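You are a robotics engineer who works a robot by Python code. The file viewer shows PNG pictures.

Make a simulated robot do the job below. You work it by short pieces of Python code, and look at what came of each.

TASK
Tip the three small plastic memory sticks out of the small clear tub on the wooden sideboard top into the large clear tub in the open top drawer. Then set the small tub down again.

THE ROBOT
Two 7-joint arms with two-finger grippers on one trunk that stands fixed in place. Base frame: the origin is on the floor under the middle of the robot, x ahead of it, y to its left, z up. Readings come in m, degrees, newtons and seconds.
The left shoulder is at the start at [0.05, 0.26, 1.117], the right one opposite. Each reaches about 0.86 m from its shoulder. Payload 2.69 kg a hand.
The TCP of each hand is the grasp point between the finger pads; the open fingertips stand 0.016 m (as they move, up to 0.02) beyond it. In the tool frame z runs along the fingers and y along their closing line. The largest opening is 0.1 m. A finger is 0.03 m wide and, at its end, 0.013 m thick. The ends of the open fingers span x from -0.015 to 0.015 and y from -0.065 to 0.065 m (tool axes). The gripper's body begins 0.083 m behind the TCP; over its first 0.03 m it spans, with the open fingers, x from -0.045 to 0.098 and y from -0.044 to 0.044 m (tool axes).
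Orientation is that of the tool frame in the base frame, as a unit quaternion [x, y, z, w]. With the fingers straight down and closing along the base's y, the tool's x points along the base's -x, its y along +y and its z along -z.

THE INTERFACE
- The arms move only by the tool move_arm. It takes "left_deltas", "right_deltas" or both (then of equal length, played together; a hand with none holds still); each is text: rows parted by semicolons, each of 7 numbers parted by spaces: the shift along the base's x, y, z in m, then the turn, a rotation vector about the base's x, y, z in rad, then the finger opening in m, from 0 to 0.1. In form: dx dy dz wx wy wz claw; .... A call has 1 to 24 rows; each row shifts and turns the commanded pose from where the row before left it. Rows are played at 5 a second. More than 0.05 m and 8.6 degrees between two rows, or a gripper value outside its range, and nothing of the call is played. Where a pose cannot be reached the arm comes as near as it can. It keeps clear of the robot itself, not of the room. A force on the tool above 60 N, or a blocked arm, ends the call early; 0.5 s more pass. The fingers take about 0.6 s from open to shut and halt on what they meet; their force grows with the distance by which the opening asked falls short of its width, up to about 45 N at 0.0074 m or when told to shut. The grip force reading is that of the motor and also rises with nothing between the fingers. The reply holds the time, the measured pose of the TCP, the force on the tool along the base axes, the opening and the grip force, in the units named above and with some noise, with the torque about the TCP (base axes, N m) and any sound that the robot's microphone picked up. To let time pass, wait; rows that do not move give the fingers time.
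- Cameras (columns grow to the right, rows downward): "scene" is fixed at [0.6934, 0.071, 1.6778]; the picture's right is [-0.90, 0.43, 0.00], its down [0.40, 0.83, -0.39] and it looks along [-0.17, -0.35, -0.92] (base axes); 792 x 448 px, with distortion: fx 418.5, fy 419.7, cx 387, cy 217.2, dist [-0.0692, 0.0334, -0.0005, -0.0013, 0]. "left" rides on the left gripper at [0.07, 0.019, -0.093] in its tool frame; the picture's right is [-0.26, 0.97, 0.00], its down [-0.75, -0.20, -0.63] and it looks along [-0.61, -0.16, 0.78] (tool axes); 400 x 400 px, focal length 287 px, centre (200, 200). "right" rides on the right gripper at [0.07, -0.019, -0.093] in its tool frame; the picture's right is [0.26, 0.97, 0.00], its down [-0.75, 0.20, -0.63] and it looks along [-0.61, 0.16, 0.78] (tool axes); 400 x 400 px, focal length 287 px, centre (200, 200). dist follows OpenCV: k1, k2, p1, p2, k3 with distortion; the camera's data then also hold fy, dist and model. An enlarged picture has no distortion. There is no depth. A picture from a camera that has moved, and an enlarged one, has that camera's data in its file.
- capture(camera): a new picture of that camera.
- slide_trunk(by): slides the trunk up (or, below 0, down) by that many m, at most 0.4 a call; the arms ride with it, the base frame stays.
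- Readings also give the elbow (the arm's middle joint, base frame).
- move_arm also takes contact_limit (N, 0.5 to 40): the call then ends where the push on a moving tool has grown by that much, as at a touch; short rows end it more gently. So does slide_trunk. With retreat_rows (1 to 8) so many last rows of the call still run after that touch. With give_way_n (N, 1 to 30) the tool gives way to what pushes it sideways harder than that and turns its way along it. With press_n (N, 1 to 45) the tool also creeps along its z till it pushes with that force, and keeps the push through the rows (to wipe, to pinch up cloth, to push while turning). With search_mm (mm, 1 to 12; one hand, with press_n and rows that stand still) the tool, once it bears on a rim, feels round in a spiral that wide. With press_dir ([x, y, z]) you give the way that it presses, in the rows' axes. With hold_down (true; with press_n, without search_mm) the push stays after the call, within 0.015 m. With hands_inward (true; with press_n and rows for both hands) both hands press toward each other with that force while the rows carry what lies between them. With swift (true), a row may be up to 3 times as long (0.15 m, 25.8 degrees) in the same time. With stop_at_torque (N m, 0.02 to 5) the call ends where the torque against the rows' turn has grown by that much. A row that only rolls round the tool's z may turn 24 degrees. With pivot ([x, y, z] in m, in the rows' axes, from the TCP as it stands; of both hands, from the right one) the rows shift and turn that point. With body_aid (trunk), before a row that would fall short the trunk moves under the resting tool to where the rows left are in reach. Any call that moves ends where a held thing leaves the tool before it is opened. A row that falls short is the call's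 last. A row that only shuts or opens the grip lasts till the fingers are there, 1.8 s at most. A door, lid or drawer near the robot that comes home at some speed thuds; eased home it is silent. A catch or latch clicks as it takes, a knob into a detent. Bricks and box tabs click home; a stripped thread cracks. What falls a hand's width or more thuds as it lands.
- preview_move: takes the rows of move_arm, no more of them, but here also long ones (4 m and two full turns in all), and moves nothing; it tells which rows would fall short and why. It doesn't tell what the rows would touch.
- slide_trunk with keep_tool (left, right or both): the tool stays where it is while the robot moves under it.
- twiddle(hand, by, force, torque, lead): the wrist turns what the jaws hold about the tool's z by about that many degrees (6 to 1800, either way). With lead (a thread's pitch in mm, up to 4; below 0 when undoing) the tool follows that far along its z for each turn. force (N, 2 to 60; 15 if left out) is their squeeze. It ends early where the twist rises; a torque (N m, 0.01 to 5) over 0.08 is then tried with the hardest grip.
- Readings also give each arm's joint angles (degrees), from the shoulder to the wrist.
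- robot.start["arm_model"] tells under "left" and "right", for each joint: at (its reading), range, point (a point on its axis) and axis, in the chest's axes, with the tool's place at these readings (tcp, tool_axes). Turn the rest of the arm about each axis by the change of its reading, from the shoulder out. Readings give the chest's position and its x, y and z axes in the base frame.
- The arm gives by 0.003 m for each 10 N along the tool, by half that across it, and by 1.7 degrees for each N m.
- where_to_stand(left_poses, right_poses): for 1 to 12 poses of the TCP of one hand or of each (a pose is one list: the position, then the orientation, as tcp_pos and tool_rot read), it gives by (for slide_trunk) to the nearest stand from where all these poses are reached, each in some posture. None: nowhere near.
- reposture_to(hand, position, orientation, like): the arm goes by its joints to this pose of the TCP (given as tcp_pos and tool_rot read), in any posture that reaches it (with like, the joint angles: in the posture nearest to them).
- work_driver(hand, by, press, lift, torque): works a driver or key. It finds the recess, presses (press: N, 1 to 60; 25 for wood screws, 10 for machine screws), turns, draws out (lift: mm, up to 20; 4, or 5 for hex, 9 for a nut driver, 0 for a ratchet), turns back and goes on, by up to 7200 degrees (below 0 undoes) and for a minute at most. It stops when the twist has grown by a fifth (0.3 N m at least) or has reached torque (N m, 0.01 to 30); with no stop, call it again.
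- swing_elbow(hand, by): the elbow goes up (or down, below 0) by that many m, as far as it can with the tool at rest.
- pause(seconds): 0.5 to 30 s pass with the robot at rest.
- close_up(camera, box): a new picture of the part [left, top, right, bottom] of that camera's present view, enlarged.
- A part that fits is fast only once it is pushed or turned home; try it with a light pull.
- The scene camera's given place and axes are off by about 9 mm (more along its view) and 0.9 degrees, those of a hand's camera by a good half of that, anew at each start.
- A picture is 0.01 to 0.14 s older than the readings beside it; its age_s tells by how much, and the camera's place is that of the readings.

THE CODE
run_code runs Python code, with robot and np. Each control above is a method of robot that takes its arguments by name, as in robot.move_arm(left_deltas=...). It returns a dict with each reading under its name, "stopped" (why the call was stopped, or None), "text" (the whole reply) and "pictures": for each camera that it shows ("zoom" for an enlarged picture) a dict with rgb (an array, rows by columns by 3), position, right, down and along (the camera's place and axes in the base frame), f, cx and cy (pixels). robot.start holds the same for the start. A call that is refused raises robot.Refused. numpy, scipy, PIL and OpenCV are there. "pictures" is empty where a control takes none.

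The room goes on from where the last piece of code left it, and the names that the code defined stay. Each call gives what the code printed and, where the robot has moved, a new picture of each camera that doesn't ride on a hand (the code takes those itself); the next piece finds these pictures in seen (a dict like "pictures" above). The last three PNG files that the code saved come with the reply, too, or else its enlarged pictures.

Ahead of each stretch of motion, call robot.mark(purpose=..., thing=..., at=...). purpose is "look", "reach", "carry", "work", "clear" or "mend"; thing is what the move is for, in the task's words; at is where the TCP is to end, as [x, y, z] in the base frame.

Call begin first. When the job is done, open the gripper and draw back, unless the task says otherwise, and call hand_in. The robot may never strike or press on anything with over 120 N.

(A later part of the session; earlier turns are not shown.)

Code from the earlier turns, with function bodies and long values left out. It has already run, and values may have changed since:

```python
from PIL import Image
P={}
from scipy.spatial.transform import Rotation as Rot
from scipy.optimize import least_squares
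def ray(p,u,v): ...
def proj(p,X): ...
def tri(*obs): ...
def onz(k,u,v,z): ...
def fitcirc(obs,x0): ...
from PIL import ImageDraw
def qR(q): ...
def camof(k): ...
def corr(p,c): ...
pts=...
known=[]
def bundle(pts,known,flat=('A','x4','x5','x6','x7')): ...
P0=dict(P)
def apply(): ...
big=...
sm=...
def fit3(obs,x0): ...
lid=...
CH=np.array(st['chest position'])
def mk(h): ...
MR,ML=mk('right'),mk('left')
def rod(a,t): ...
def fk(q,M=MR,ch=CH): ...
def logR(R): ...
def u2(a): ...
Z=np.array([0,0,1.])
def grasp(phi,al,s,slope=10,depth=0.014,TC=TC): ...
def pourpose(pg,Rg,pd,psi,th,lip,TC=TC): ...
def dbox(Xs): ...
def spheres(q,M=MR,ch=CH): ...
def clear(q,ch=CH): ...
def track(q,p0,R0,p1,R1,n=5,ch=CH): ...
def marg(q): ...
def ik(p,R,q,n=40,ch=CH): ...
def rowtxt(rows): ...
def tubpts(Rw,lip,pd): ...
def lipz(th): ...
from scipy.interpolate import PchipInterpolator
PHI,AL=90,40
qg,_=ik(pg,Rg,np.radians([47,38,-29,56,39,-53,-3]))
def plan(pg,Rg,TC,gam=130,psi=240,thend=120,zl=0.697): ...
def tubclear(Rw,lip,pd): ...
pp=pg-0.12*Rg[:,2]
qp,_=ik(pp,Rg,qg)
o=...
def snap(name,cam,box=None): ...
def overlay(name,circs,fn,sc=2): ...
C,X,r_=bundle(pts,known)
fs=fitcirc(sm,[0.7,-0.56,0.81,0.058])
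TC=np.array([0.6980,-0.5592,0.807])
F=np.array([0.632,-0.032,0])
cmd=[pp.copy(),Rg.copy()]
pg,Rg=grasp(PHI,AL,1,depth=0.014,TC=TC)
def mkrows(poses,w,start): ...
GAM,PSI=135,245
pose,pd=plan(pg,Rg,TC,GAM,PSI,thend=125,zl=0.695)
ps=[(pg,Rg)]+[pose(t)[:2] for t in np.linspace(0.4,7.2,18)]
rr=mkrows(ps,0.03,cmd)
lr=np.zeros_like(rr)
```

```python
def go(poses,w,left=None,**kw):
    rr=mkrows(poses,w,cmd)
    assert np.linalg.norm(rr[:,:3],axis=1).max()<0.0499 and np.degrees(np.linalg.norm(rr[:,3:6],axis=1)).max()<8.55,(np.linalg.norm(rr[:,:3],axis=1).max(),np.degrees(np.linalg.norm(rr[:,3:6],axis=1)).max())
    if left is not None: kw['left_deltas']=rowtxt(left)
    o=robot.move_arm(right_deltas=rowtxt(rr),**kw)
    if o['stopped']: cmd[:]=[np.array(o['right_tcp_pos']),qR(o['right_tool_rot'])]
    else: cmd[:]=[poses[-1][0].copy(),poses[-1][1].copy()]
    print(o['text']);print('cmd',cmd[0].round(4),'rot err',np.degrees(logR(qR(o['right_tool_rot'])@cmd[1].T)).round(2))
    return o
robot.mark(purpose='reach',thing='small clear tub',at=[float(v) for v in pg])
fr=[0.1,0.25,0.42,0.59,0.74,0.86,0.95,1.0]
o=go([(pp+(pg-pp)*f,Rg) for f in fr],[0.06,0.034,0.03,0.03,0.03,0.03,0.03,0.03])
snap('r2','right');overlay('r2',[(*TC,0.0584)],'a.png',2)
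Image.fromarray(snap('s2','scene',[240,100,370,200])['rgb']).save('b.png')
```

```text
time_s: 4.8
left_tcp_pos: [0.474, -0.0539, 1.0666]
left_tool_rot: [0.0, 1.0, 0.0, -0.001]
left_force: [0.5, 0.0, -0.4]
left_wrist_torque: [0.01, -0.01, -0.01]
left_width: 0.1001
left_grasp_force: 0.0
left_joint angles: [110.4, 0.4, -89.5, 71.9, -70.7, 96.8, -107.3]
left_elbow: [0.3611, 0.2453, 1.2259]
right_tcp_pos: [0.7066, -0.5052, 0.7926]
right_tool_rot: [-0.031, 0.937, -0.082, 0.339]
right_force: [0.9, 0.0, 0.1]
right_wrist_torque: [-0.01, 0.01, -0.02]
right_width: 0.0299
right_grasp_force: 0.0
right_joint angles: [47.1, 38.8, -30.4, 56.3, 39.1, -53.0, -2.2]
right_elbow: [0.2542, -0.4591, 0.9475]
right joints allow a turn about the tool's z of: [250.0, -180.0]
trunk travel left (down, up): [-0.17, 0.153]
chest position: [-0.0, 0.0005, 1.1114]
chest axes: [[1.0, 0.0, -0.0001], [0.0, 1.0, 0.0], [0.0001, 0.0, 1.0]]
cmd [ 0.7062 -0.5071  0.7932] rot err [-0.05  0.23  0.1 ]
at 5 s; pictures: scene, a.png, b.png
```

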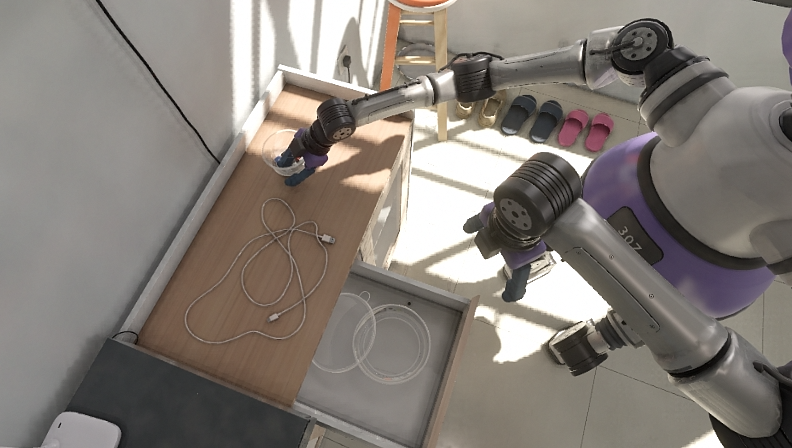

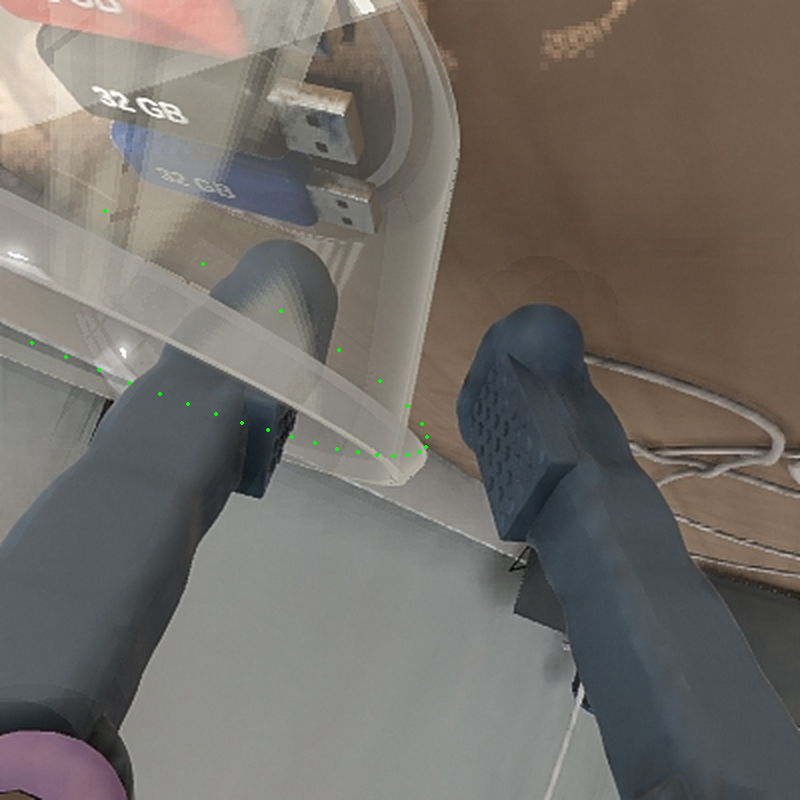

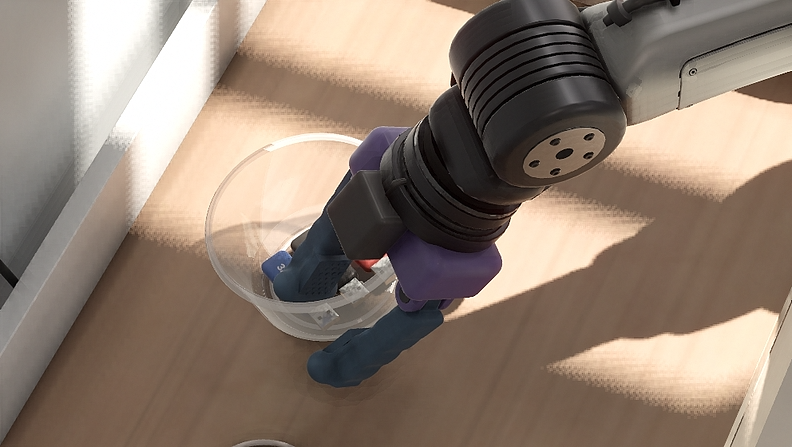

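```python
o=go([(pg,Rg)]*2,[0.014,0.0])
snap('r3','right');overlay('r3',[(*TC,0.0584)],'a.png',2)
snap('s3','scene',[240,100,370,200]);overlay('s3',[(*TC,0.0584),(TC[0],TC[1],0.75,0.045)],'b.png',2)
```

```text
time_s: 5.7
left_tcp_pos: [0.4739, -0.0539, 1.0666]
left_tool_rot: [0.0, 1.0, 0.0, -0.001]
left_force: [0.2, -0.1, 0.4]
left_mean force: [0.13, 0.05, 0.24]
left_wrist_torque: [0.01, 0.01, 0.01]
left_width: 0.1001
left_grasp_force: 0.0
left_joint angles: [110.4, 0.4, -89.5, 71.9, -70.7, 96.8, -107.3]
left_elbow: [0.3611, 0.2453, 1.2259]
right_tcp_pos: [0.7063, -0.5056, 0.7927]
right_tool_rot: [-0.03, 0.937, -0.082, 0.339]
right_force: [0.7, -0.6, -0.3]
right_mean force: [0.09, -0.02, 0.08]
right_wrist_torque: [0.04, -0.03, -0.01]
right_width: 0.0041
right_grasp_force: 42.5
right_joint angles: [47.1, 38.9, -30.4, 56.4, 39.1, -53.0, -2.2]
right_elbow: [0.2542, -0.4591, 0.9475]
right joints allow a turn about the tool's z of: [250.0, -180.0]
trunk travel left (down, up): [-0.17, 0.153]
chest position: [-0.0001, 0.0005, 1.1114]
chest axes: [[1.0, 0.0, 0.0], [0.0, 1.0, 0.0], [0.0, 0.0, 1.0]]
cmd [ 0.7062 -0.5071  0.7932] rot err [-0.02  0.22 -0.  ]
at 6 s; pictures: scene, a.png, b.png
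```

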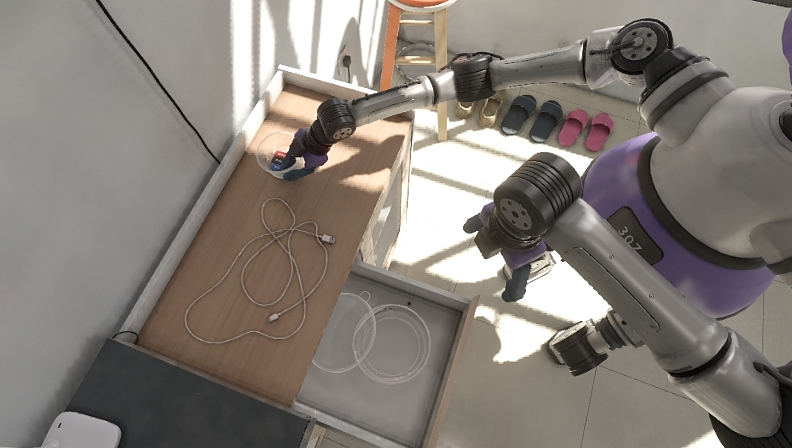

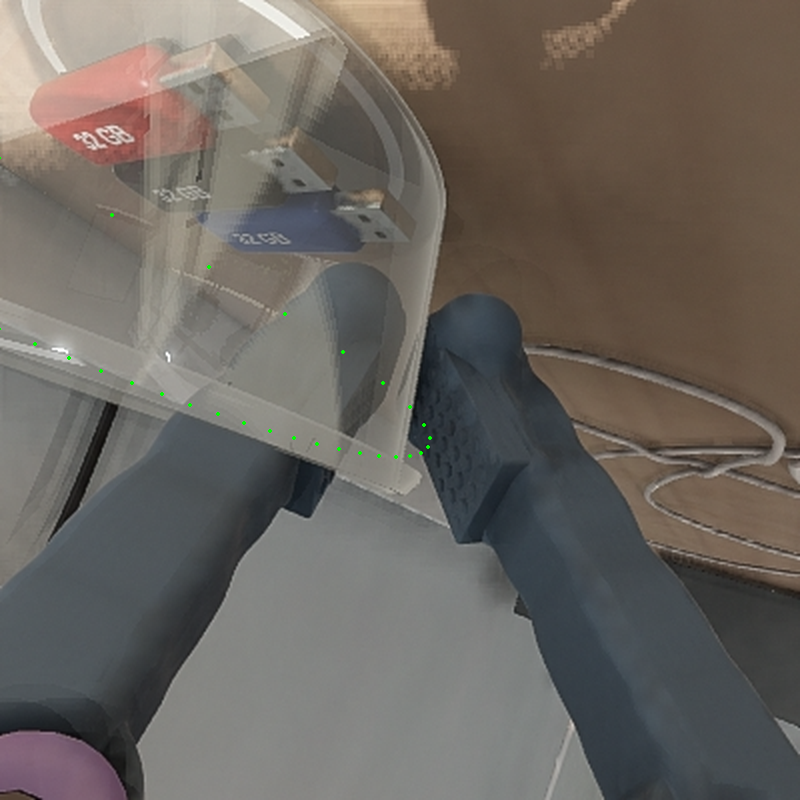

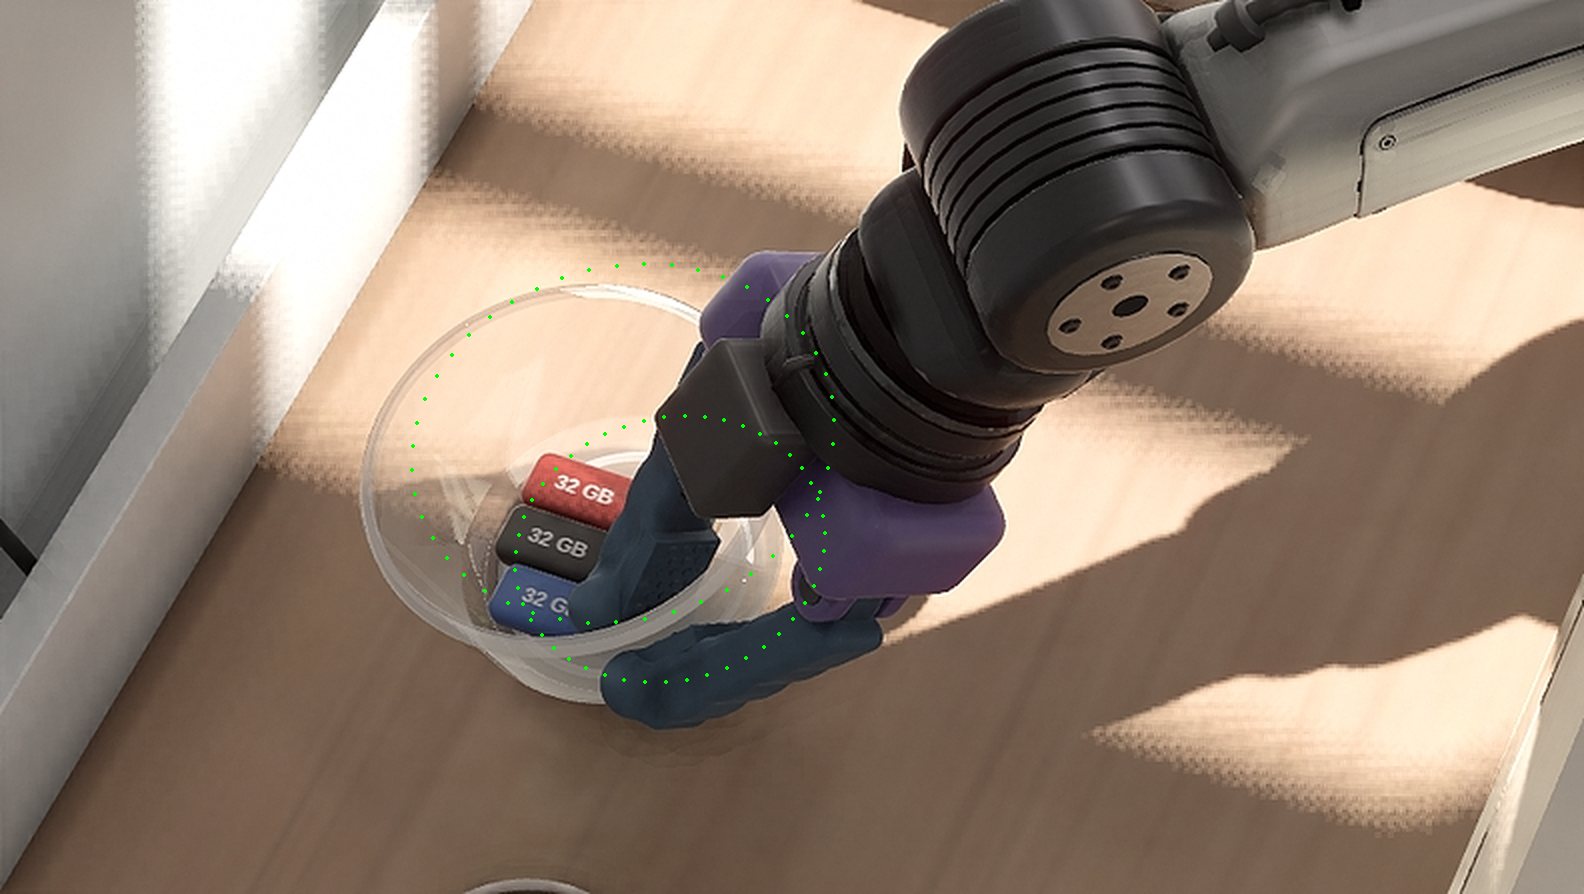

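```python
def fitrim(obs,x0,r0=0.0583,Rw=np.eye(3),sn=0.15):
    def nrm(x): n=Rw@np.array([x[3],x[4],1.]);return n/np.linalg.norm(n)
    def circ(x):
        n=nrm(x);a=np.cross(n,Rw[:,0]);a/=np.linalg.norm(a);b=np.cross(n,a);t=np.linspace(0,2*np.pi,1500)[:,None]
        return x[:3]+r0*(np.cos(t)*a+np.sin(t)*b)
    def res(x):
        Q=circ(x);out=[]
        for k,pp_ in obs.items():
            for u,v in pp_:
                o,d=ray(P[k],u,v);W=Q-o;out.append(np.linalg.norm(W-np.outer(W@d,d),axis=1).min()/0.001)
        return np.r_[out,x[3:]/sn]
    r=least_squares(res,x0,diff_step=None,x_scale=[.01,.01,.01,.1,.1]);return r.x[:3],nrm(r.x),r.fun.round(1),circ(r.x)
c_,n_,f_,Q=fitrim({'s3':[(u/2,v/2) for u,v in[(590,284),(480,315),(400,385),(360,490),(385,585),(460,643),(540,655),(620,642),(690,316)]],'r3':[(u/2,v/2) for u,v in[(418,478),(200,400),(5,325)]]},[0.712,-0.56,0.81,0,0])
print(c_.round(4),n_.round(3),f_,P['r3']['position'])
```

```text
[ 0.7159 -0.5553  0.8099] [0.097 0.002 0.995] [0.5 0.2 0.2 0.4 0.3 0.4 0.7 0.2 1.9 0.6 0.5 0.3 0.7 0. ] [ 0.59884834 -0.52044746  0.82285732]
at 6 s; pictures: none, as the robot has not moved
```

```python
def level(c,n,p,R):
    ax=np.cross(n,Z);Rl=Rot.from_rotvec(ax/np.linalg.norm(ax)*np.arccos(n@Z)).as_matrix();return c+Rl@(p-c),Rl@R
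pm,Rm=np.array(o['right_tcp_pos']),qR(o['right_tool_rot'])
c_tool,n_tool=Rm.T@(c_-pm),Rm.T@n_
pl,Rl=level(c_,n_,pm,Rm);print(pl,np.degrees(logR(Rl@Rm.T)))
def interp(a,b,f): return a[0]+(b[0]-a[0])*f,Rot.from_rotvec(logR(b[1]@a[1].T)*f).as_matrix()@a[1]
A_=(cmd[0].copy(),cmd[1].copy());B_=(pl+np.array([-0.004,0.012,0.05]),Rl)
ps=[interp(A_,B_,f) for f in(0.12,0.38,0.7,1.0)]
lr=np.zeros((4,7));lr[:,6]=0.1;lr[:,:3]=np.outer([0.12,0.26,0.32,0.3],[-0.005,0.07,0.025])
robot.mark(purpose='carry',thing='small clear tub',at=[float(v) for v in B_[0]])
o=go(ps,0.0,left=lr)
def tubnow(o):
    p,R=np.array(o['right_tcp_pos']),qR(o['right_tool_rot']);return p+R@c_tool,R@n_tool
def overlay3(name,cs,fn,sc=2):
    im=Image.fromarray(P[name]['rgb']);im=im.resize((im.width*sc,im.height*sc),Image.LANCZOS);d=ImageDraw.Draw(im);t=np.linspace(0,2*np.pi,48)[:,None]
    for c,n,r0 in cs:
        a=np.cross(n,[0.3,0.5,0.1]);a/=np.linalg.norm(a);b=np.cross(n,a)
        for u,v in proj(P[name],c+r0*(np.cos(t)*a+np.sin(t)*b))*sc: d.ellipse([u-1.5,v-1.5,u+1.5,v+1.5],fill='lime')
    im.save(fn)
c,n=tubnow(o);cs=[(c,n,0.0583),(c-0.058*n,n,0.045)]
snap('r4','right');overlay3('r4',cs,'a.png');snap('s4','scene',[230,95,360,195]);overlay3('s4',cs,'b.png')
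```

```text
[ 0.70802174 -0.5055674   0.79193928] [ 1.05901689e-01 -5.59249870e+00  3.96646079e-16]
time_s: 7.0
left_tcp_pos: [0.4665, 0.0162, 1.0914]
left_tool_rot: [0.0, 1.0, -0.001, -0.001]
left_force: [1.0, 0.6, 0.6]
left_wrist_torque: [0.03, -0.02, -0.03]
left_width: 0.1001
left_grasp_force: 0.2
left_joint angles: [112.1, 12.1, -87.5, 82.1, -69.3, 99.6, -107.7]
left_elbow: [0.3508, 0.3113, 1.2358]
right_tcp_pos: [0.7037, -0.4938, 0.8427]
right_tool_rot: [-0.027, 0.92, -0.082, 0.382]
right_force: [0.3, -0.1, -1.9]
right_wrist_torque: [0.0, 0.02, 0.01]
right_width: 0.0041
right_grasp_force: 41.9
right_joint angles: [45.0, 41.8, -28.3, 67.2, 36.7, -54.9, 3.8]
right_elbow: [0.2391, -0.474, 0.946]
left joints allow a turn about the tool's z of: [60.0, -310.0]
right joints allow a turn about the tool's z of: [280.0, -200.0]
trunk travel left (down, up): [-0.17, 0.153]
chest position: [-0.0, 0.0004, 1.1114]
chest axes: [[1.0, 0.0, -0.0001], [0.0, 1.0, 0.0001], [0.0001, -0.0001, 1.0]]
cmd [ 0.704  -0.4936  0.8419] rot err [-0.01  0.29  0.14]
at 7 s; pictures: scene, a.png, b.png
```

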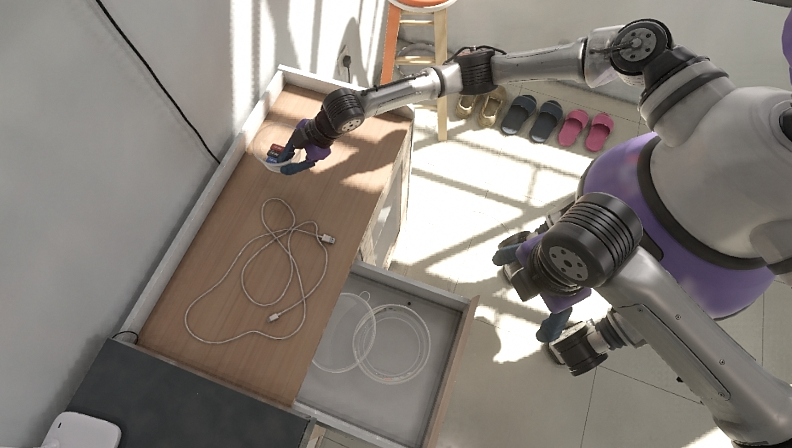

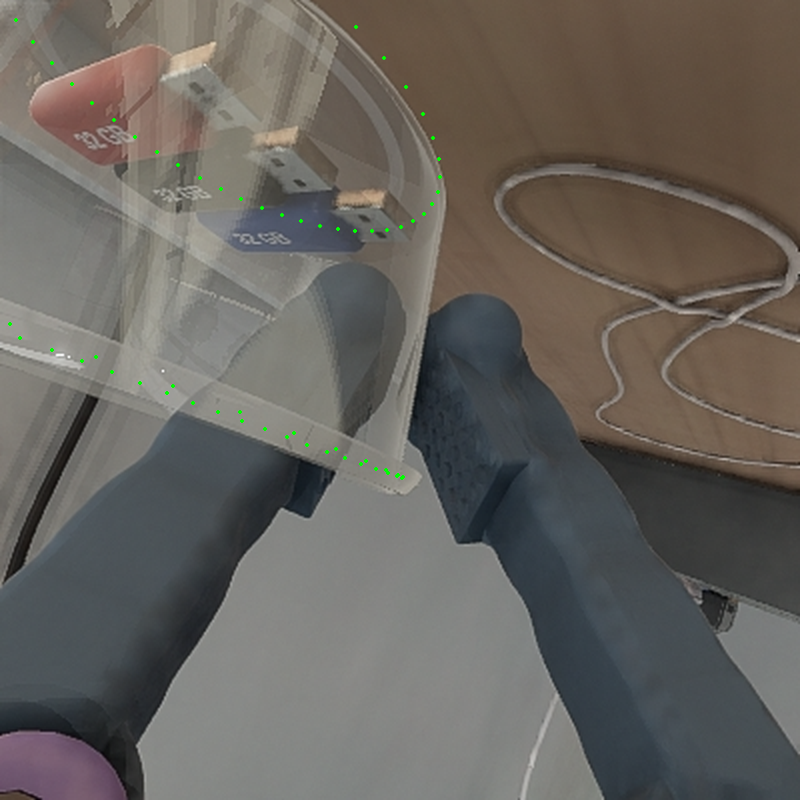

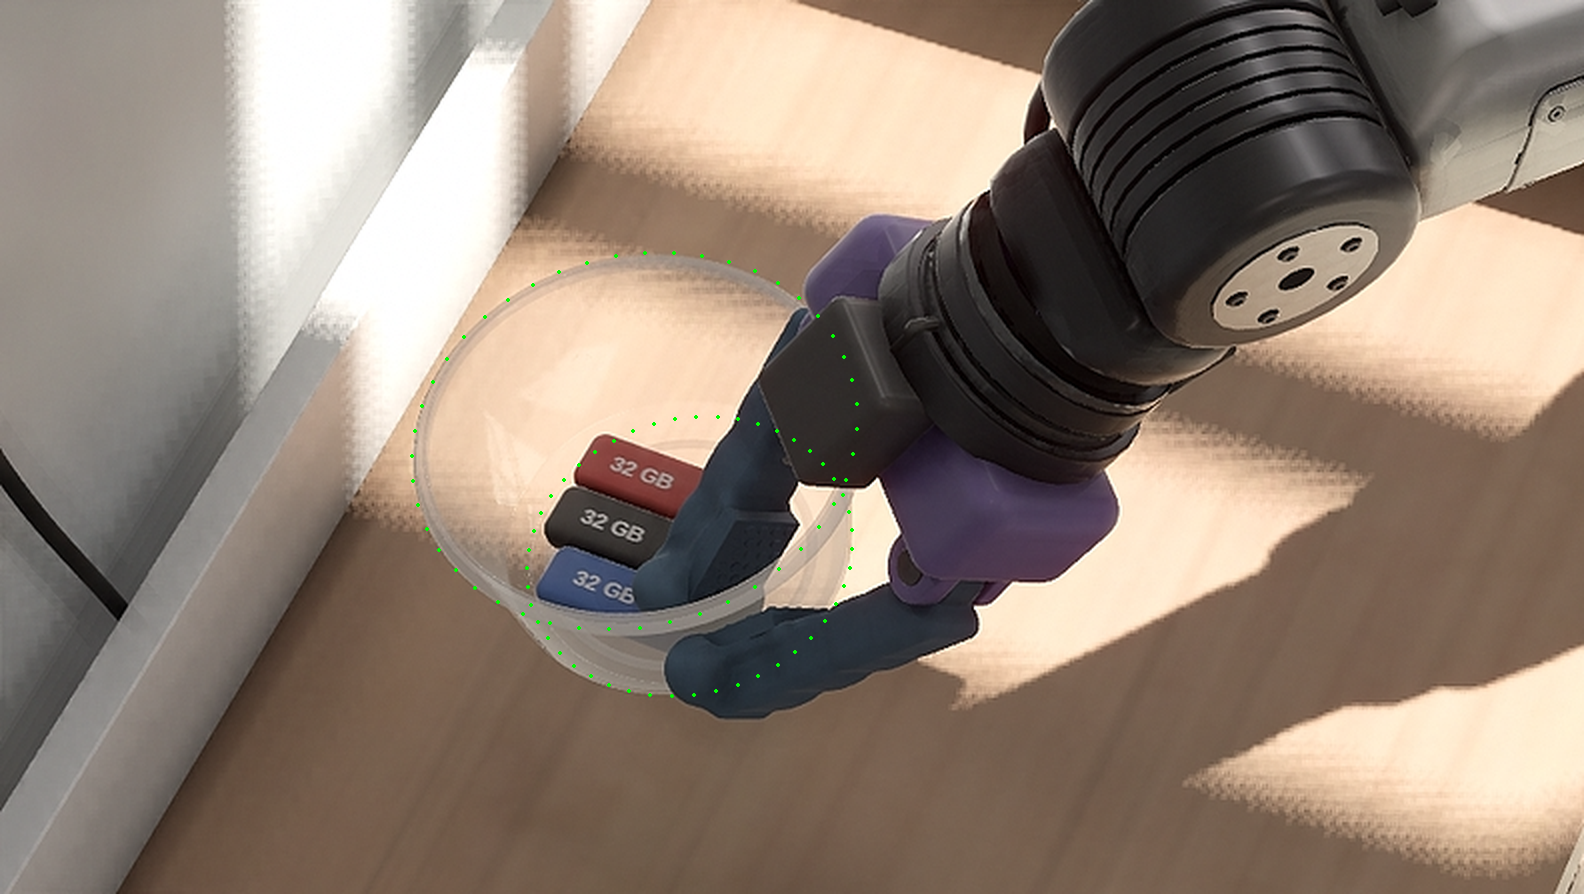

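```python
p5,R5=cmd[0].copy(),cmd[1].copy();TC5=p5+R5@c_tool;print(TC5,R5@n_tool)
qL=np.radians(o['left_joint angles']);ch=np.array(o['chest position'])
SL=np.vstack([spheres(qL,ML,ch),[[0.4665,-0.04,1.095,0.025],[0.4665,0.073,1.095,0.025]]]);SL[:,:3]+=np.array([-0.005,0.085,0.025])-(ch-CH)
def plan2(gam,psi,thend,zl):
    pd=PHI-gam;l0=TC5+0.057*u2(pd);L=F-0.028*u2(psi);dy=(psi-pd+180)%360-180
    K=np.array([[0,*l0,0,0],[0.4,l0[0]-0.004,l0[1]+0.03,l0[2]+0.004,0,0],[1.2,0.722,-0.40,0.868,-2,0],[2.4,0.668,-0.17,0.848,-13,10],
       [3.2,0.648,-0.065,0.79,-30,29],[4.0,L[0],L[1]-0.014,0.728,dy*0.65,55],[4.8,L[0],L[1]-0.003,zl+0.003,dy*0.9,79],[5.8,L[0],L[1],zl,dy,99],[7.2,L[0],L[1],zl,dy,thend]])
    f=PchipInterpolator(K[:,0],K[:,1:])
    def pose(t):
        k=f(min(t,7.2));return (*pourpose(p5,R5,pd,pd+k[3],k[4],k[:3],TC5),k)
    return pose,pd
def tubclear2(p,R):
    c,n=p+R@c_tool,R@n_tool;a=np.cross(n,[0.3,0.5,0.1]);a/=np.linalg.norm(a);b=np.cross(n,a);t=np.linspace(0,2*np.pi,40)[:,None]
    Q=np.vstack([c-h*n+r0*(np.cos(t)*a+np.sin(t)*b) for h,r0 in((0,.0585),(.03,.052),(.058,.046))])
    t=np.linspace(0,2*np.pi,120)[:,None];ln=np.array([0.29,-0.261,1]);ln/=np.linalg.norm(ln);la=np.cross(ln,Z);la/=np.linalg.norm(la);lb=np.cross(ln,la)
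    O=np.vstack([np.array([0.648,-0.047,0.664])+0.093*np.c_[np.cos(t),np.sin(t),0*t]]+[np.array([0.7517,-0.1287,0.648])+r0*(np.cos(t)*la+np.sin(t)*lb) for r0 in(0.096,0.07)])
    return dbox(Q)[:,:-1].min(),np.linalg.norm(Q[:,None]-O[None],axis=2).min()
pose,pd=plan2(135,245,122,0.692);q=np.radians(o['right_joint angles'])
for t in np.arange(0,7.21,0.4):
    p,R,Rw,k=pose(t);q,er=ik(p,R,q,ch=ch)
    print(round(t,1),p.round(3),round(k[4]),np.degrees(q).round(),round(er,3),np.round(clear(q,ch),3),np.round(tubclear2(p,R),3),fk(q,ch=ch)[2][5].round(2))
rr=mkrows([pose(t)[:2] for t in np.arange(0.2,7.21,0.2)],0,cmd);print(np.linalg.norm(rr[:,:3],axis=1).round(3),np.degrees(np.linalg.norm(rr[:,3:6],axis=1)).round(1))
rr=mkrows([pose(t)[:2] for t in np.arange(0.4,7.21,0.4)],0,cmd);lr=np.zeros_like(rr);lr[:,6]=0.1;lr[:2,:3]=np.array([-0.005,0.085,0.025])/2
print(robot.preview_move(right_deltas=rowtxt(rr),left_deltas=rowtxt(lr))['text'])
```

```text
[ 0.71188989 -0.54330392  0.85994509] [2.34047755e-15 3.94822384e-17 1.00000000e+00]
0.0 [ 0.704 -0.494  0.842] 0 [ 45.  42. -28.  67.  37. -54.   4.] 0.0 [0.08  0.448] [0.05  0.326] [ 0.56 -0.47  0.98]
0.4 [ 0.7   -0.464  0.846] 0 [ 44.  41. -29.  72.  34. -57.   9.] 0.0 [0.084 0.418] [0.054 0.303] [ 0.55 -0.44  0.99]
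0.8 [ 0.69  -0.395  0.849] 0 [ 43.  38. -32.  81.  26. -64.  19.] 0.0 [0.086 0.349] [0.057 0.252] [ 0.54 -0.37  0.99]
1.2 [ 0.677 -0.308  0.85 ] 0 [ 43.  31. -37.  87.  17. -72.  30.] 0.0 [0.089 0.263] [0.058 0.197] [ 0.53 -0.28  0.99]
1.6 [ 0.663 -0.226  0.85 ] 1 [ 45.  23. -42.  89.  10. -81.  38.] 0.0 [0.112 0.184] [0.056 0.159] [ 0.52 -0.19  0.99]
2.0 [ 0.649 -0.143  0.849] 5 [ 47.  13. -46.  86.   6. -88.  47.] 0.0 [0.145 0.11 ] [0.049 0.134] [ 0.52 -0.11  1.  ]
2.4 [ 0.64  -0.07   0.847] 10 [ 51.   3. -49.  78.   5. -92.  56.] 0.0 [0.122 0.058] [0.075 0.117] [ 0.52 -0.03  1.01]
2.8 [ 0.642 -0.008  0.837] 18 [ 55.  -6. -50.  64.   8. -91.  67.] 0.0 [0.11  0.045] [0.098 0.092] [0.54 0.02 1.01]
3.2 [0.652 0.034 0.822] 29 [ 60. -13. -49.  50.  15. -85.  78.] 0.0 [0.107 0.059] [0.061 0.084] [0.56 0.05 1.  ]
3.6 [0.664 0.051 0.808] 42 [ 62. -13. -48.  43.  23. -77.  87.] 0.0 [0.105 0.071] [0.038 0.067] [0.58 0.04 1.  ]
4.0 [0.674 0.05  0.798] 55 [ 60. -10. -47.  45.  29. -69.  94.] 0.0 [0.103 0.1  ] [0.028 0.042] [0.59 0.   0.98]
4.4 [0.683 0.034 0.79 ] 68 [ 54.  -4. -45.  52.  31. -62. 105.] 0.0 [0.102 0.129] [0.032 0.031] [ 0.58 -0.03  0.96]
4.8 [0.683 0.016 0.788] 79 [ 48.   0. -42.  61.  30. -55. 114.] 0.0 [0.103 0.152] [0.039 0.031] [ 0.57 -0.07  0.93]
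5.2 [0.679 0.001 0.79 ] 88 [ 42.   3. -38.  68.  29. -49. 117.] 0.0 [0.106 0.171] [0.044 0.038] [ 0.55 -0.09  0.92]
5.6 [ 0.674 -0.011  0.791] 95 [ 37.   4. -34.  72.  30. -43. 117.] 0.0 [0.106 0.192] [0.048 0.043] [ 0.53 -0.11  0.9 ]
6.0 [ 0.669 -0.023  0.791] 103 [ 32.   6. -32.  75.  35. -37. 113.] 0.0 [0.104 0.218] [0.052 0.043] [ 0.52 -0.14  0.88]
6.4 [ 0.664 -0.033  0.79 ] 109 [ 30.   8. -31.  75.  45. -29. 107.] 0.0 [0.092 0.235] [0.055 0.041] [ 0.51 -0.16  0.86]
6.8 [ 0.659 -0.043  0.788] 116 [ 28.  11. -33.  75.  59. -21.  98.] 0.0 [0.074 0.245] [0.058 0.04 ] [ 0.51 -0.17  0.84]
7.2 [ 0.655 -0.052  0.784] 122 [ 29.  15. -39.  73.  86. -13.  79.] 0.0 [0.056 0.256] [0.061 0.039] [ 0.5  -0.18  0.81]
[0.012 0.019 0.029 0.04  0.045 0.043 0.041 0.043 0.043 0.042 0.039 0.035
 0.032 0.031 0.026 0.019 0.014 0.011 0.008 0.007 0.009 0.01  0.01  0.009
 0.008 0.007 0.007 0.007 0.006 0.006 0.006 0.006 0.006 0.006 0.005 0.005] [0.  0.  0.2 0.5 0.6 0.7 1.  1.7 2.4 2.9 3.3 3.6 4.8 6.4 7.2 7.1 7.2 7.6
 7.8 7.7 7.9 8.1 7.6 6.2 5.1 4.6 4.2 3.8 3.6 3.6 3.5 3.4 3.3 3.2 3.1 2.9]
every row is in reach
at 7 s; pictures: scene
```

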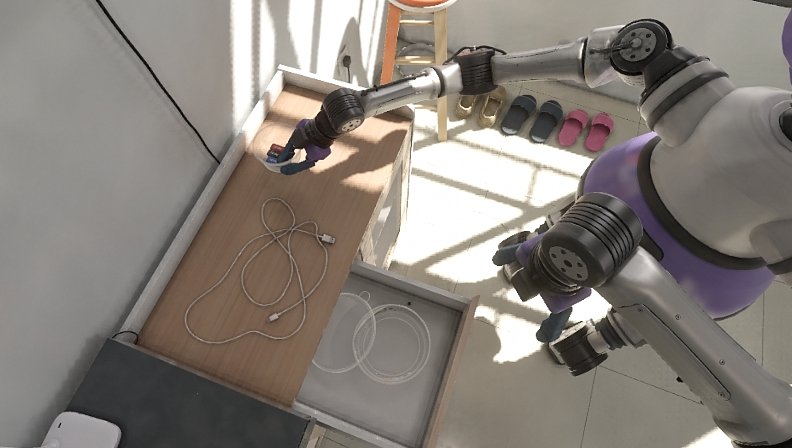

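```python
ts=np.arange(0.2,4.01,0.2);ps=[pose(t)[:2] for t in ts]
lr=np.zeros((len(ts),7));lr[:,6]=0.1;lr[:5,:3]=np.outer([0.12,0.24,0.28,0.24,0.12],[-0.005,0.10,0.025])
robot.mark(purpose='carry',thing='small clear tub',at=[float(v) for v in ps[-1][0]])
o=go(ps,0.0,left=lr)
c,n=tubnow(o);BIG=(np.array([0.648,-0.047,0.663]),Z,0.093);cs=[(c,n,0.0583),BIG]
snap('r5','right');overlay3('r5',cs,'a.png');snap('s5','scene',[290,265,490,435]);overlay3('s5',cs,'b.png')
snap('l5','left');overlay3('l5',cs,'c.png')
```

```text
time_s: 11.3
left_tcp_pos: [0.4622, 0.1159, 1.1171]
left_tool_rot: [0.0, 1.0, 0.0, -0.001]
left_force: [-0.2, 0.3, -0.4]
left_wrist_torque: [-0.02, 0.02, 0.0]
left_width: 0.1001
left_grasp_force: 0.1
left_joint angles: [114.4, 27.1, -86.4, 90.9, -67.5, 103.8, -112.8]
left_elbow: [0.3266, 0.3957, 1.238]
right_tcp_pos: [0.6732, 0.0499, 0.7971]
right_tool_rot: [0.444, 0.864, 0.198, 0.135]
right_force: [-0.8, -0.2, -0.1]
right_wrist_torque: [0.06, -0.03, -0.02]
right_width: 0.0041
right_grasp_force: 42.3
right_joint angles: [55.0, -15.2, -30.7, 45.4, 14.9, -72.0, 87.4]
right_elbow: [0.3149, -0.1636, 0.9441]
left joints allow a turn about the tool's z of: [60.0, -310.0]
right joints allow a turn about the tool's z of: [70.0, -280.0]
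trunk travel left (down, up): [-0.17, 0.153]
chest position: [-0.0002, -0.0005, 1.1111]
chest axes: [[1.0, 0.0001, -0.0001], [-0.0001, 1.0, 0.0002], [0.0001, -0.0002, 1.0]]
cmd [0.6741 0.0499 0.7977] rot err [0.04 0.14 0.08]
at 11 s; pictures: scene, a.png, b.png, c.png
```

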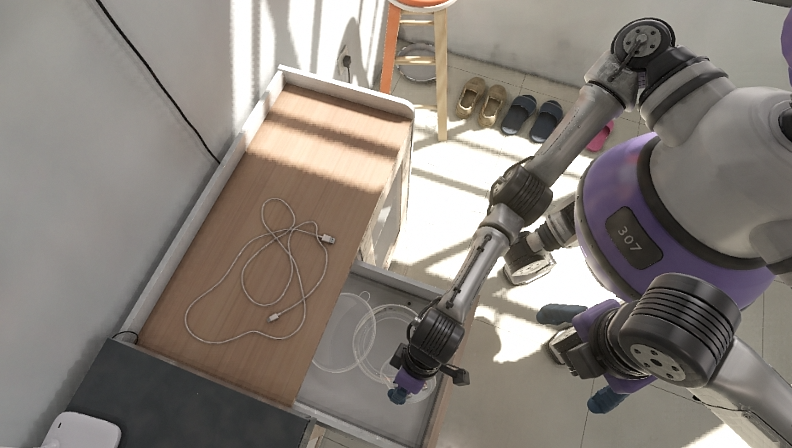

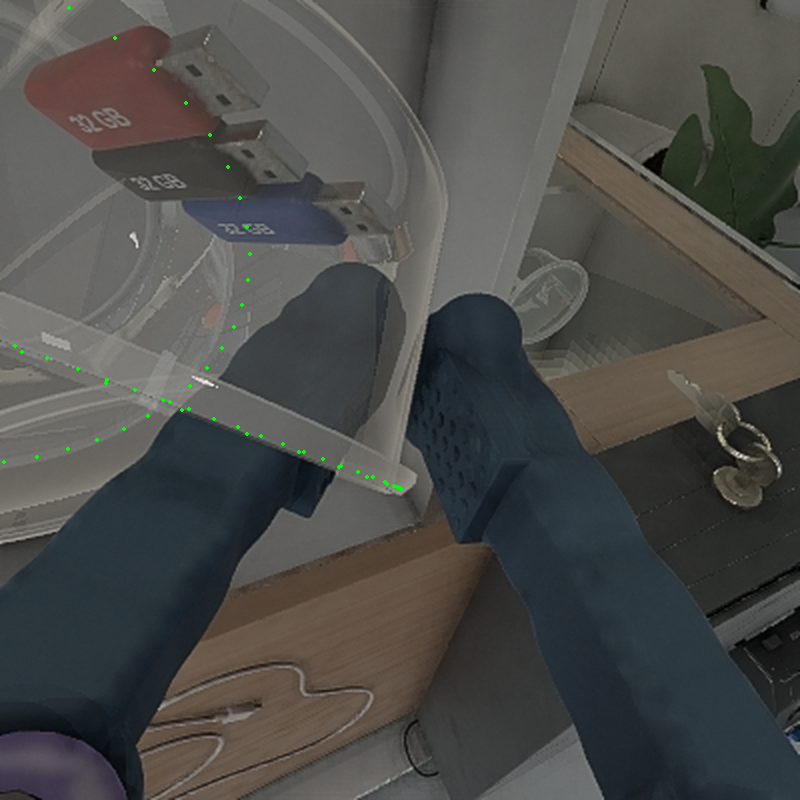

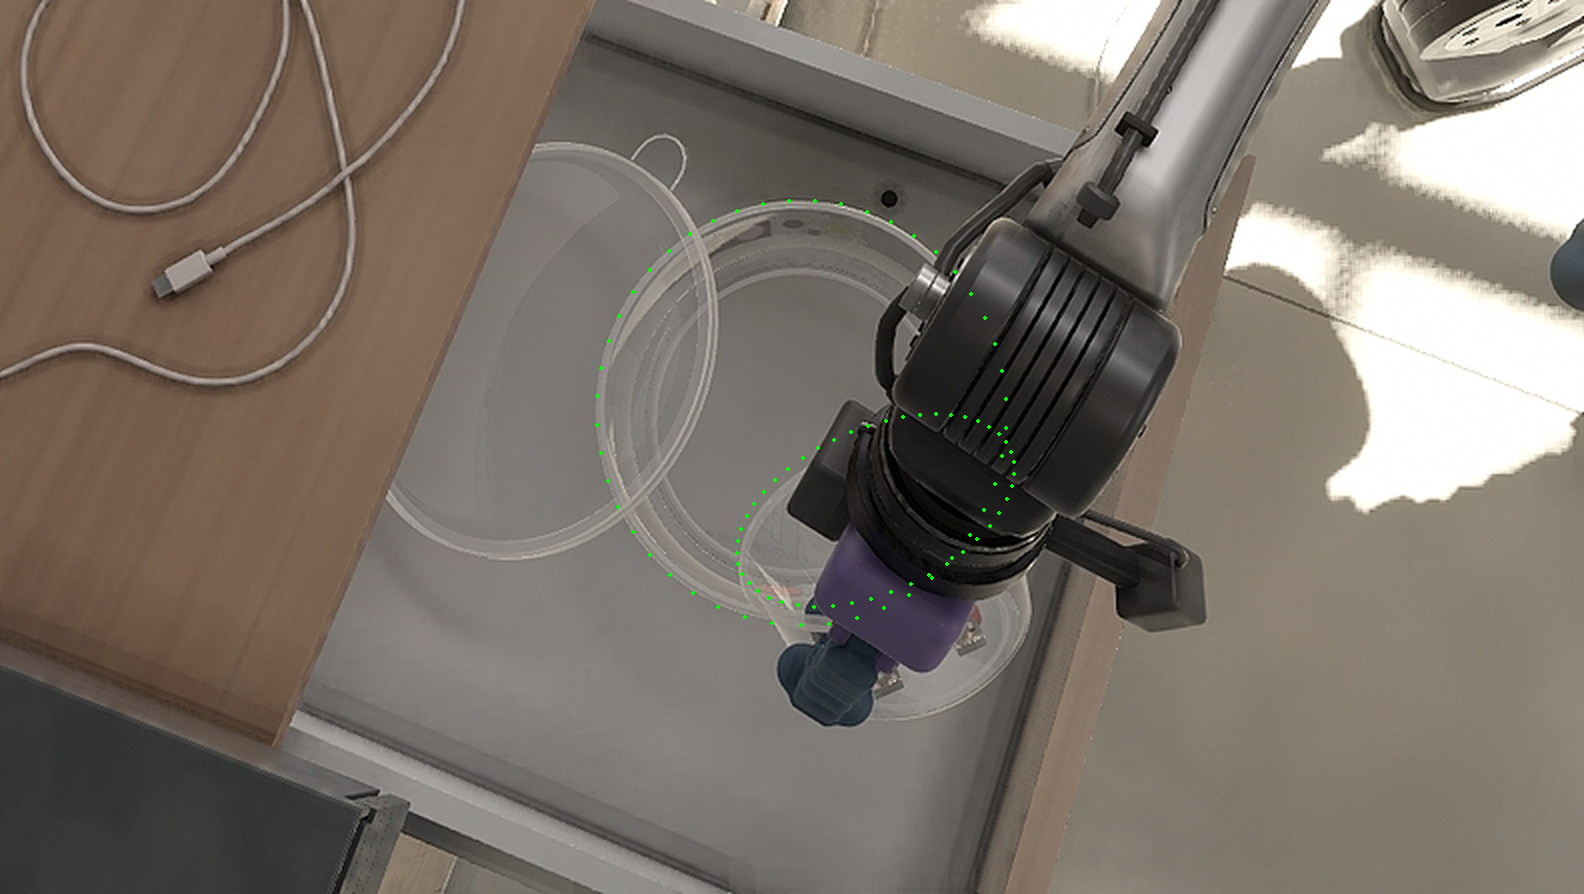

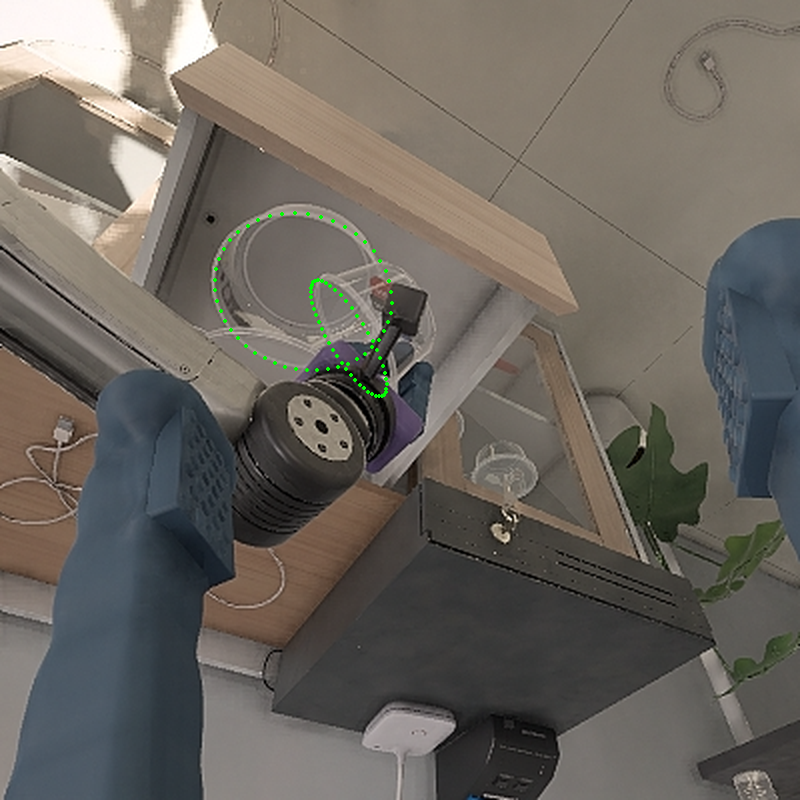

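```python
ts=np.arange(4.2,7.01,0.2);ps=[pose(t)[:2] for t in ts];ps+=[ps[-1]]*2
robot.mark(purpose='work',thing='tip the memory sticks into the large clear tub',at=[float(v) for v in ps[-1][0]])
o=go(ps,0.0)
Image.fromarray(snap('r6','right')['rgb']).resize((800,800),Image.LANCZOS).save('a.png')
Image.fromarray(snap('s6','scene',[310,280,470,400])['rgb']).save('b.png')
Image.fromarray(snap('l6','left',[80,70,240,230])['rgb']).resize((800,800),Image.LANCZOS).save('c.png')
```

```text
time_s: 14.7
left_tcp_pos: [0.4621, 0.116, 1.1171]
left_tool_rot: [0.0, 1.0, 0.0, -0.001]
left_force: [0.5, -0.5, -0.1]
left_mean force: [-0.03, 0.16, -0.51]
left_wrist_torque: [0.0, -0.01, 0.0]
left_width: 0.1001
left_grasp_force: 0.1
left_joint angles: [114.3, 27.2, -86.5, 91.0, -67.6, 103.7, -112.7]
left_elbow: [0.3266, 0.3957, 1.238]
right_tcp_pos: [0.6567, -0.0476, 0.7874]
right_tool_rot: [0.571, 0.516, 0.638, 0.021]
right_force: [0.3, 0.8, -0.3]
right_mean force: [0.31, 0.23, -0.04]
right_wrist_torque: [-0.01, 0.03, 0.01]
right_width: 0.0041
right_grasp_force: 42.8
right_joint angles: [22.4, 0.9, -16.0, 73.8, 64.7, -29.5, 77.0]
right_elbow: [0.195, -0.26, 0.8131]
right joints allow a turn about the tool's z of: [30.0, -360.0]
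trunk travel left (down, up): [-0.17, 0.153]
chest position: [-0.0004, 0.0011, 1.1115]
chest axes: [[1.0, 0.0, 0.0], [0.0, 1.0, 0.0], [0.0, 0.0, 1.0]]
cmd [ 0.6573 -0.0479  0.7862] rot err [-0.02 -0.03 -0.17]
at 15 s; pictures: scene, a.png, b.png, c.png
```

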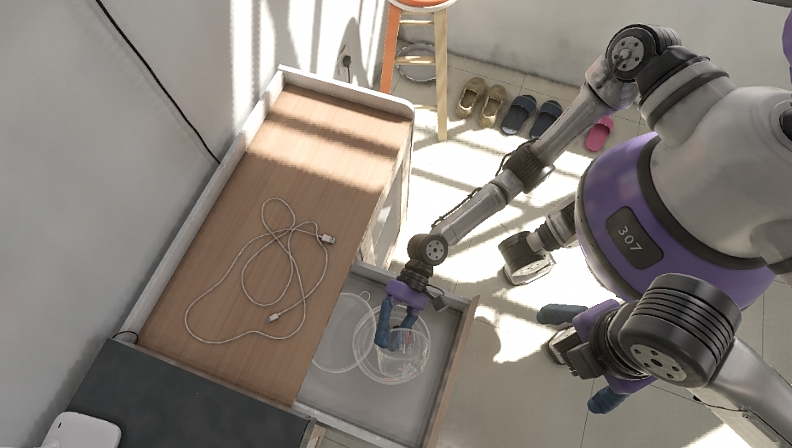

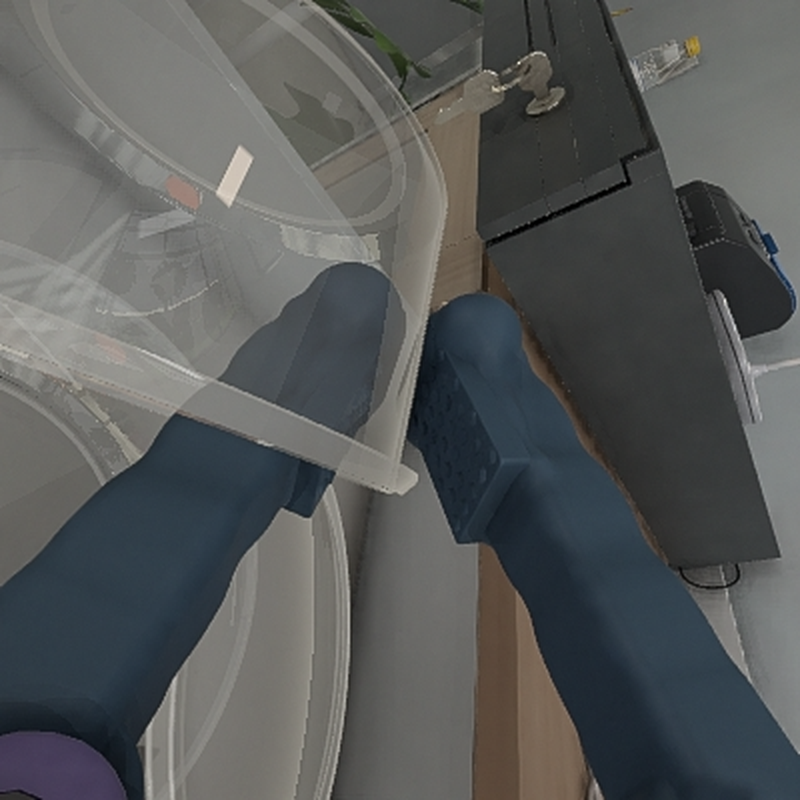

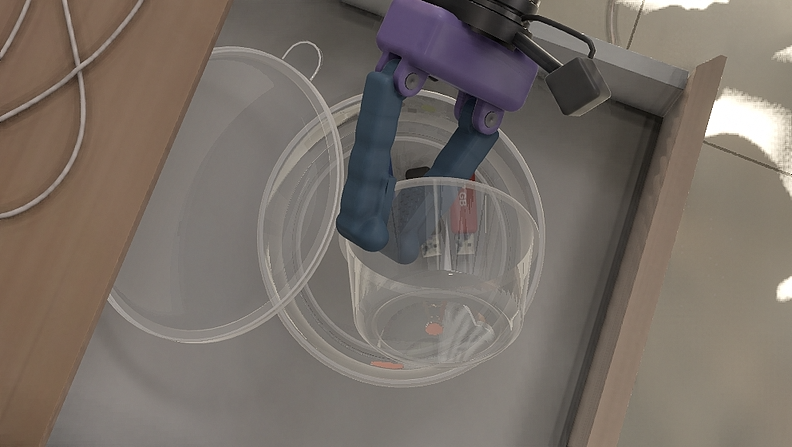

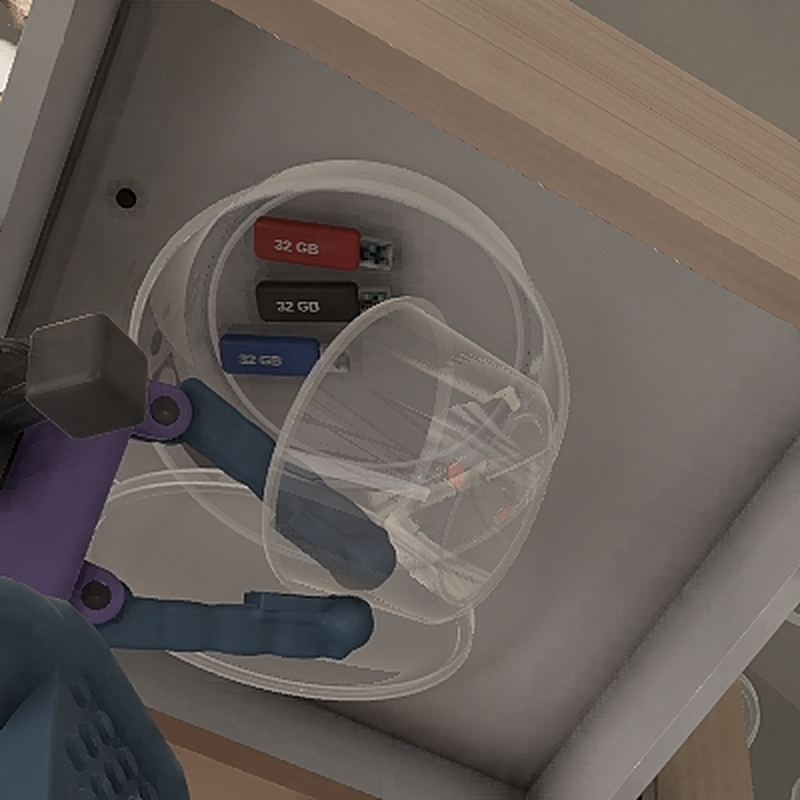

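```python
from scipy.interpolate import CubicSpline
Rset=rod(Z,np.radians(-12))@R5;cset=np.array([0.698,-0.559,0.806]);pset=cset-Rset@c_tool
pa,Ra=cmd[0].copy(),cmd[1].copy();ca=pa+Ra@c_tool;w=logR(Rset@Ra.T);print(pset,ca,np.degrees(np.linalg.norm(w)))
Kc=np.array([[0,*ca],[2,ca[0],ca[1]-0.002,ca[2]+0.035],[6,0.64,-0.085,0.865],[10,0.655,-0.24,0.89],[14,0.68,-0.42,0.885],[17,0.695,-0.53,0.865],[19,*(cset+[0,0.003,0.036])],[21,*(cset+[0,0,0.012])]])
fc=PchipInterpolator(Kc[:,0],Kc[:,1:])
inc=np.r_[0.5,0.85,np.ones(15),0.7,0.3,0,0];fr=np.cumsum(inc)/inc.sum()
back=[]
for i in range(21):
    R=Rot.from_rotvec(w*fr[i]).as_matrix()@Ra;back.append((fc(i+1)-R@c_tool,R))
q=np.radians(o['right_joint angles']);rr=mkrows(back,0,cmd)
for (p,R),r in zip(back,rr):
    q,er=ik(p,R,q,ch=ch);print(p.round(3),np.degrees(q).round(),round(er,3),np.round(clear(q,ch),3),np.round(tubclear2(p,R),3),np.linalg.norm(r[:3]).round(3),np.degrees(np.linalg.norm(r[3:6])).round(1))
print(robot.preview_move(right_deltas=rowtxt(rr))['text'])
```

```text
[ 0.7006446  -0.50871446  0.78799419] [ 0.63213172 -0.03171752  0.74182326] 127.3460173503786
[ 0.657 -0.045  0.804] [ 24.   3. -19.  77.  57. -31.  86.] 0.0 [0.087 0.233] [0.062 0.051] 0.018 3.7
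[ 0.657 -0.041  0.823] [ 27.   5. -22.  81.  48. -36.  94.] 0.0 [0.113 0.213] [0.067 0.063] 0.02 6.2
[ 0.658 -0.04   0.847] [ 30.   6. -24.  84.  42. -43.  98.] 0.0 [0.139 0.192] [0.078 0.078] 0.024 7.3
[ 0.659 -0.045  0.873] [ 34.   8. -26.  86.  39. -50. 100.] 0.0 [0.161 0.171] [0.096 0.095] 0.026 7.3
[ 0.661 -0.054  0.896] [ 39.  11. -28.  88.  38. -57. 100.] 0.0 [0.184 0.157] [0.117 0.113] 0.025 7.3
[ 0.663 -0.066  0.91 ] [ 43.  13. -31.  88.  38. -62.  98.] 0.0 [0.175 0.152] [0.112 0.128] 0.019 7.3
[ 0.664 -0.087  0.916] [ 46.  16. -33.  88.  40. -66.  95.] 0.0 [0.161 0.159] [0.102 0.137] 0.022 7.3
[ 0.667 -0.121  0.921] [ 49.  21. -34.  88.  42. -69.  90.] 0.0 [0.146 0.177] [0.09 0.14] 0.034 7.3
[ 0.669 -0.16   0.923] [ 51.  25. -36.  88.  45. -71.  85.] 0.0 [0.134 0.205] [0.083 0.151] 0.04 7.3
[ 0.672 -0.199  0.92 ] [ 53.  30. -38.  87.  47. -72.  79.] 0.0 [0.128 0.23 ] [0.069 0.164] 0.04 7.3
[ 0.676 -0.239  0.915] [ 55.  34. -41.  86.  48. -72.  73.] 0.0 [0.127 0.255] [0.065 0.183] 0.041 7.3
[ 0.681 -0.283  0.908] [ 56.  38. -43.  84.  49. -71.  66.] 0.0 [0.131 0.284] [0.063 0.209] 0.044 7.3
[ 0.686 -0.327  0.901] [ 57.  41. -45.  82.  49. -70.  59.] 0.0 [0.136 0.314] [0.061 0.24 ] 0.045 7.3
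[ 0.69  -0.368  0.892] [ 58.  44. -48.  79.  48. -67.  52.] 0.0 [0.14  0.341] [0.06  0.257] 0.042 7.3
[ 0.694 -0.409  0.882] [ 58.  46. -50.  76.  47. -64.  45.] 0.0 [0.128 0.368] [0.058 0.276] 0.043 7.3
[ 0.697 -0.449  0.868] [ 58.  48. -52.  73.  44. -60.  39.] 0.0 [0.111 0.396] [0.054 0.298] 0.042 7.3
[ 0.699 -0.478  0.853] [ 58.  49. -54.  70.  41. -57.  35.] 0.0 [0.094 0.414] [0.05  0.316] 0.032 7.3
[ 0.7   -0.496  0.838] [ 57.  49. -56.  68.  37. -53.  33.] 0.0 [0.077 0.428] [0.043 0.326] 0.024 5.1
[ 0.701 -0.506  0.824] [ 56.  48. -56.  66.  36. -51.  33.] 0.0 [0.062 0.438] [0.032 0.329] 0.017 2.2
[ 0.701 -0.508  0.812] [ 55.  48. -56.  65.  35. -49.  33.] 0.0 [0.05  0.443] [0.02  0.325] 0.012 0.0
[ 0.701 -0.509  0.8  ] [ 54.  47. -56.  63.  34. -48.  33.] 0.0 [0.038 0.448] [0.008 0.321] 0.012 0.0
every row is in reach
at 15 s; pictures: scene
```

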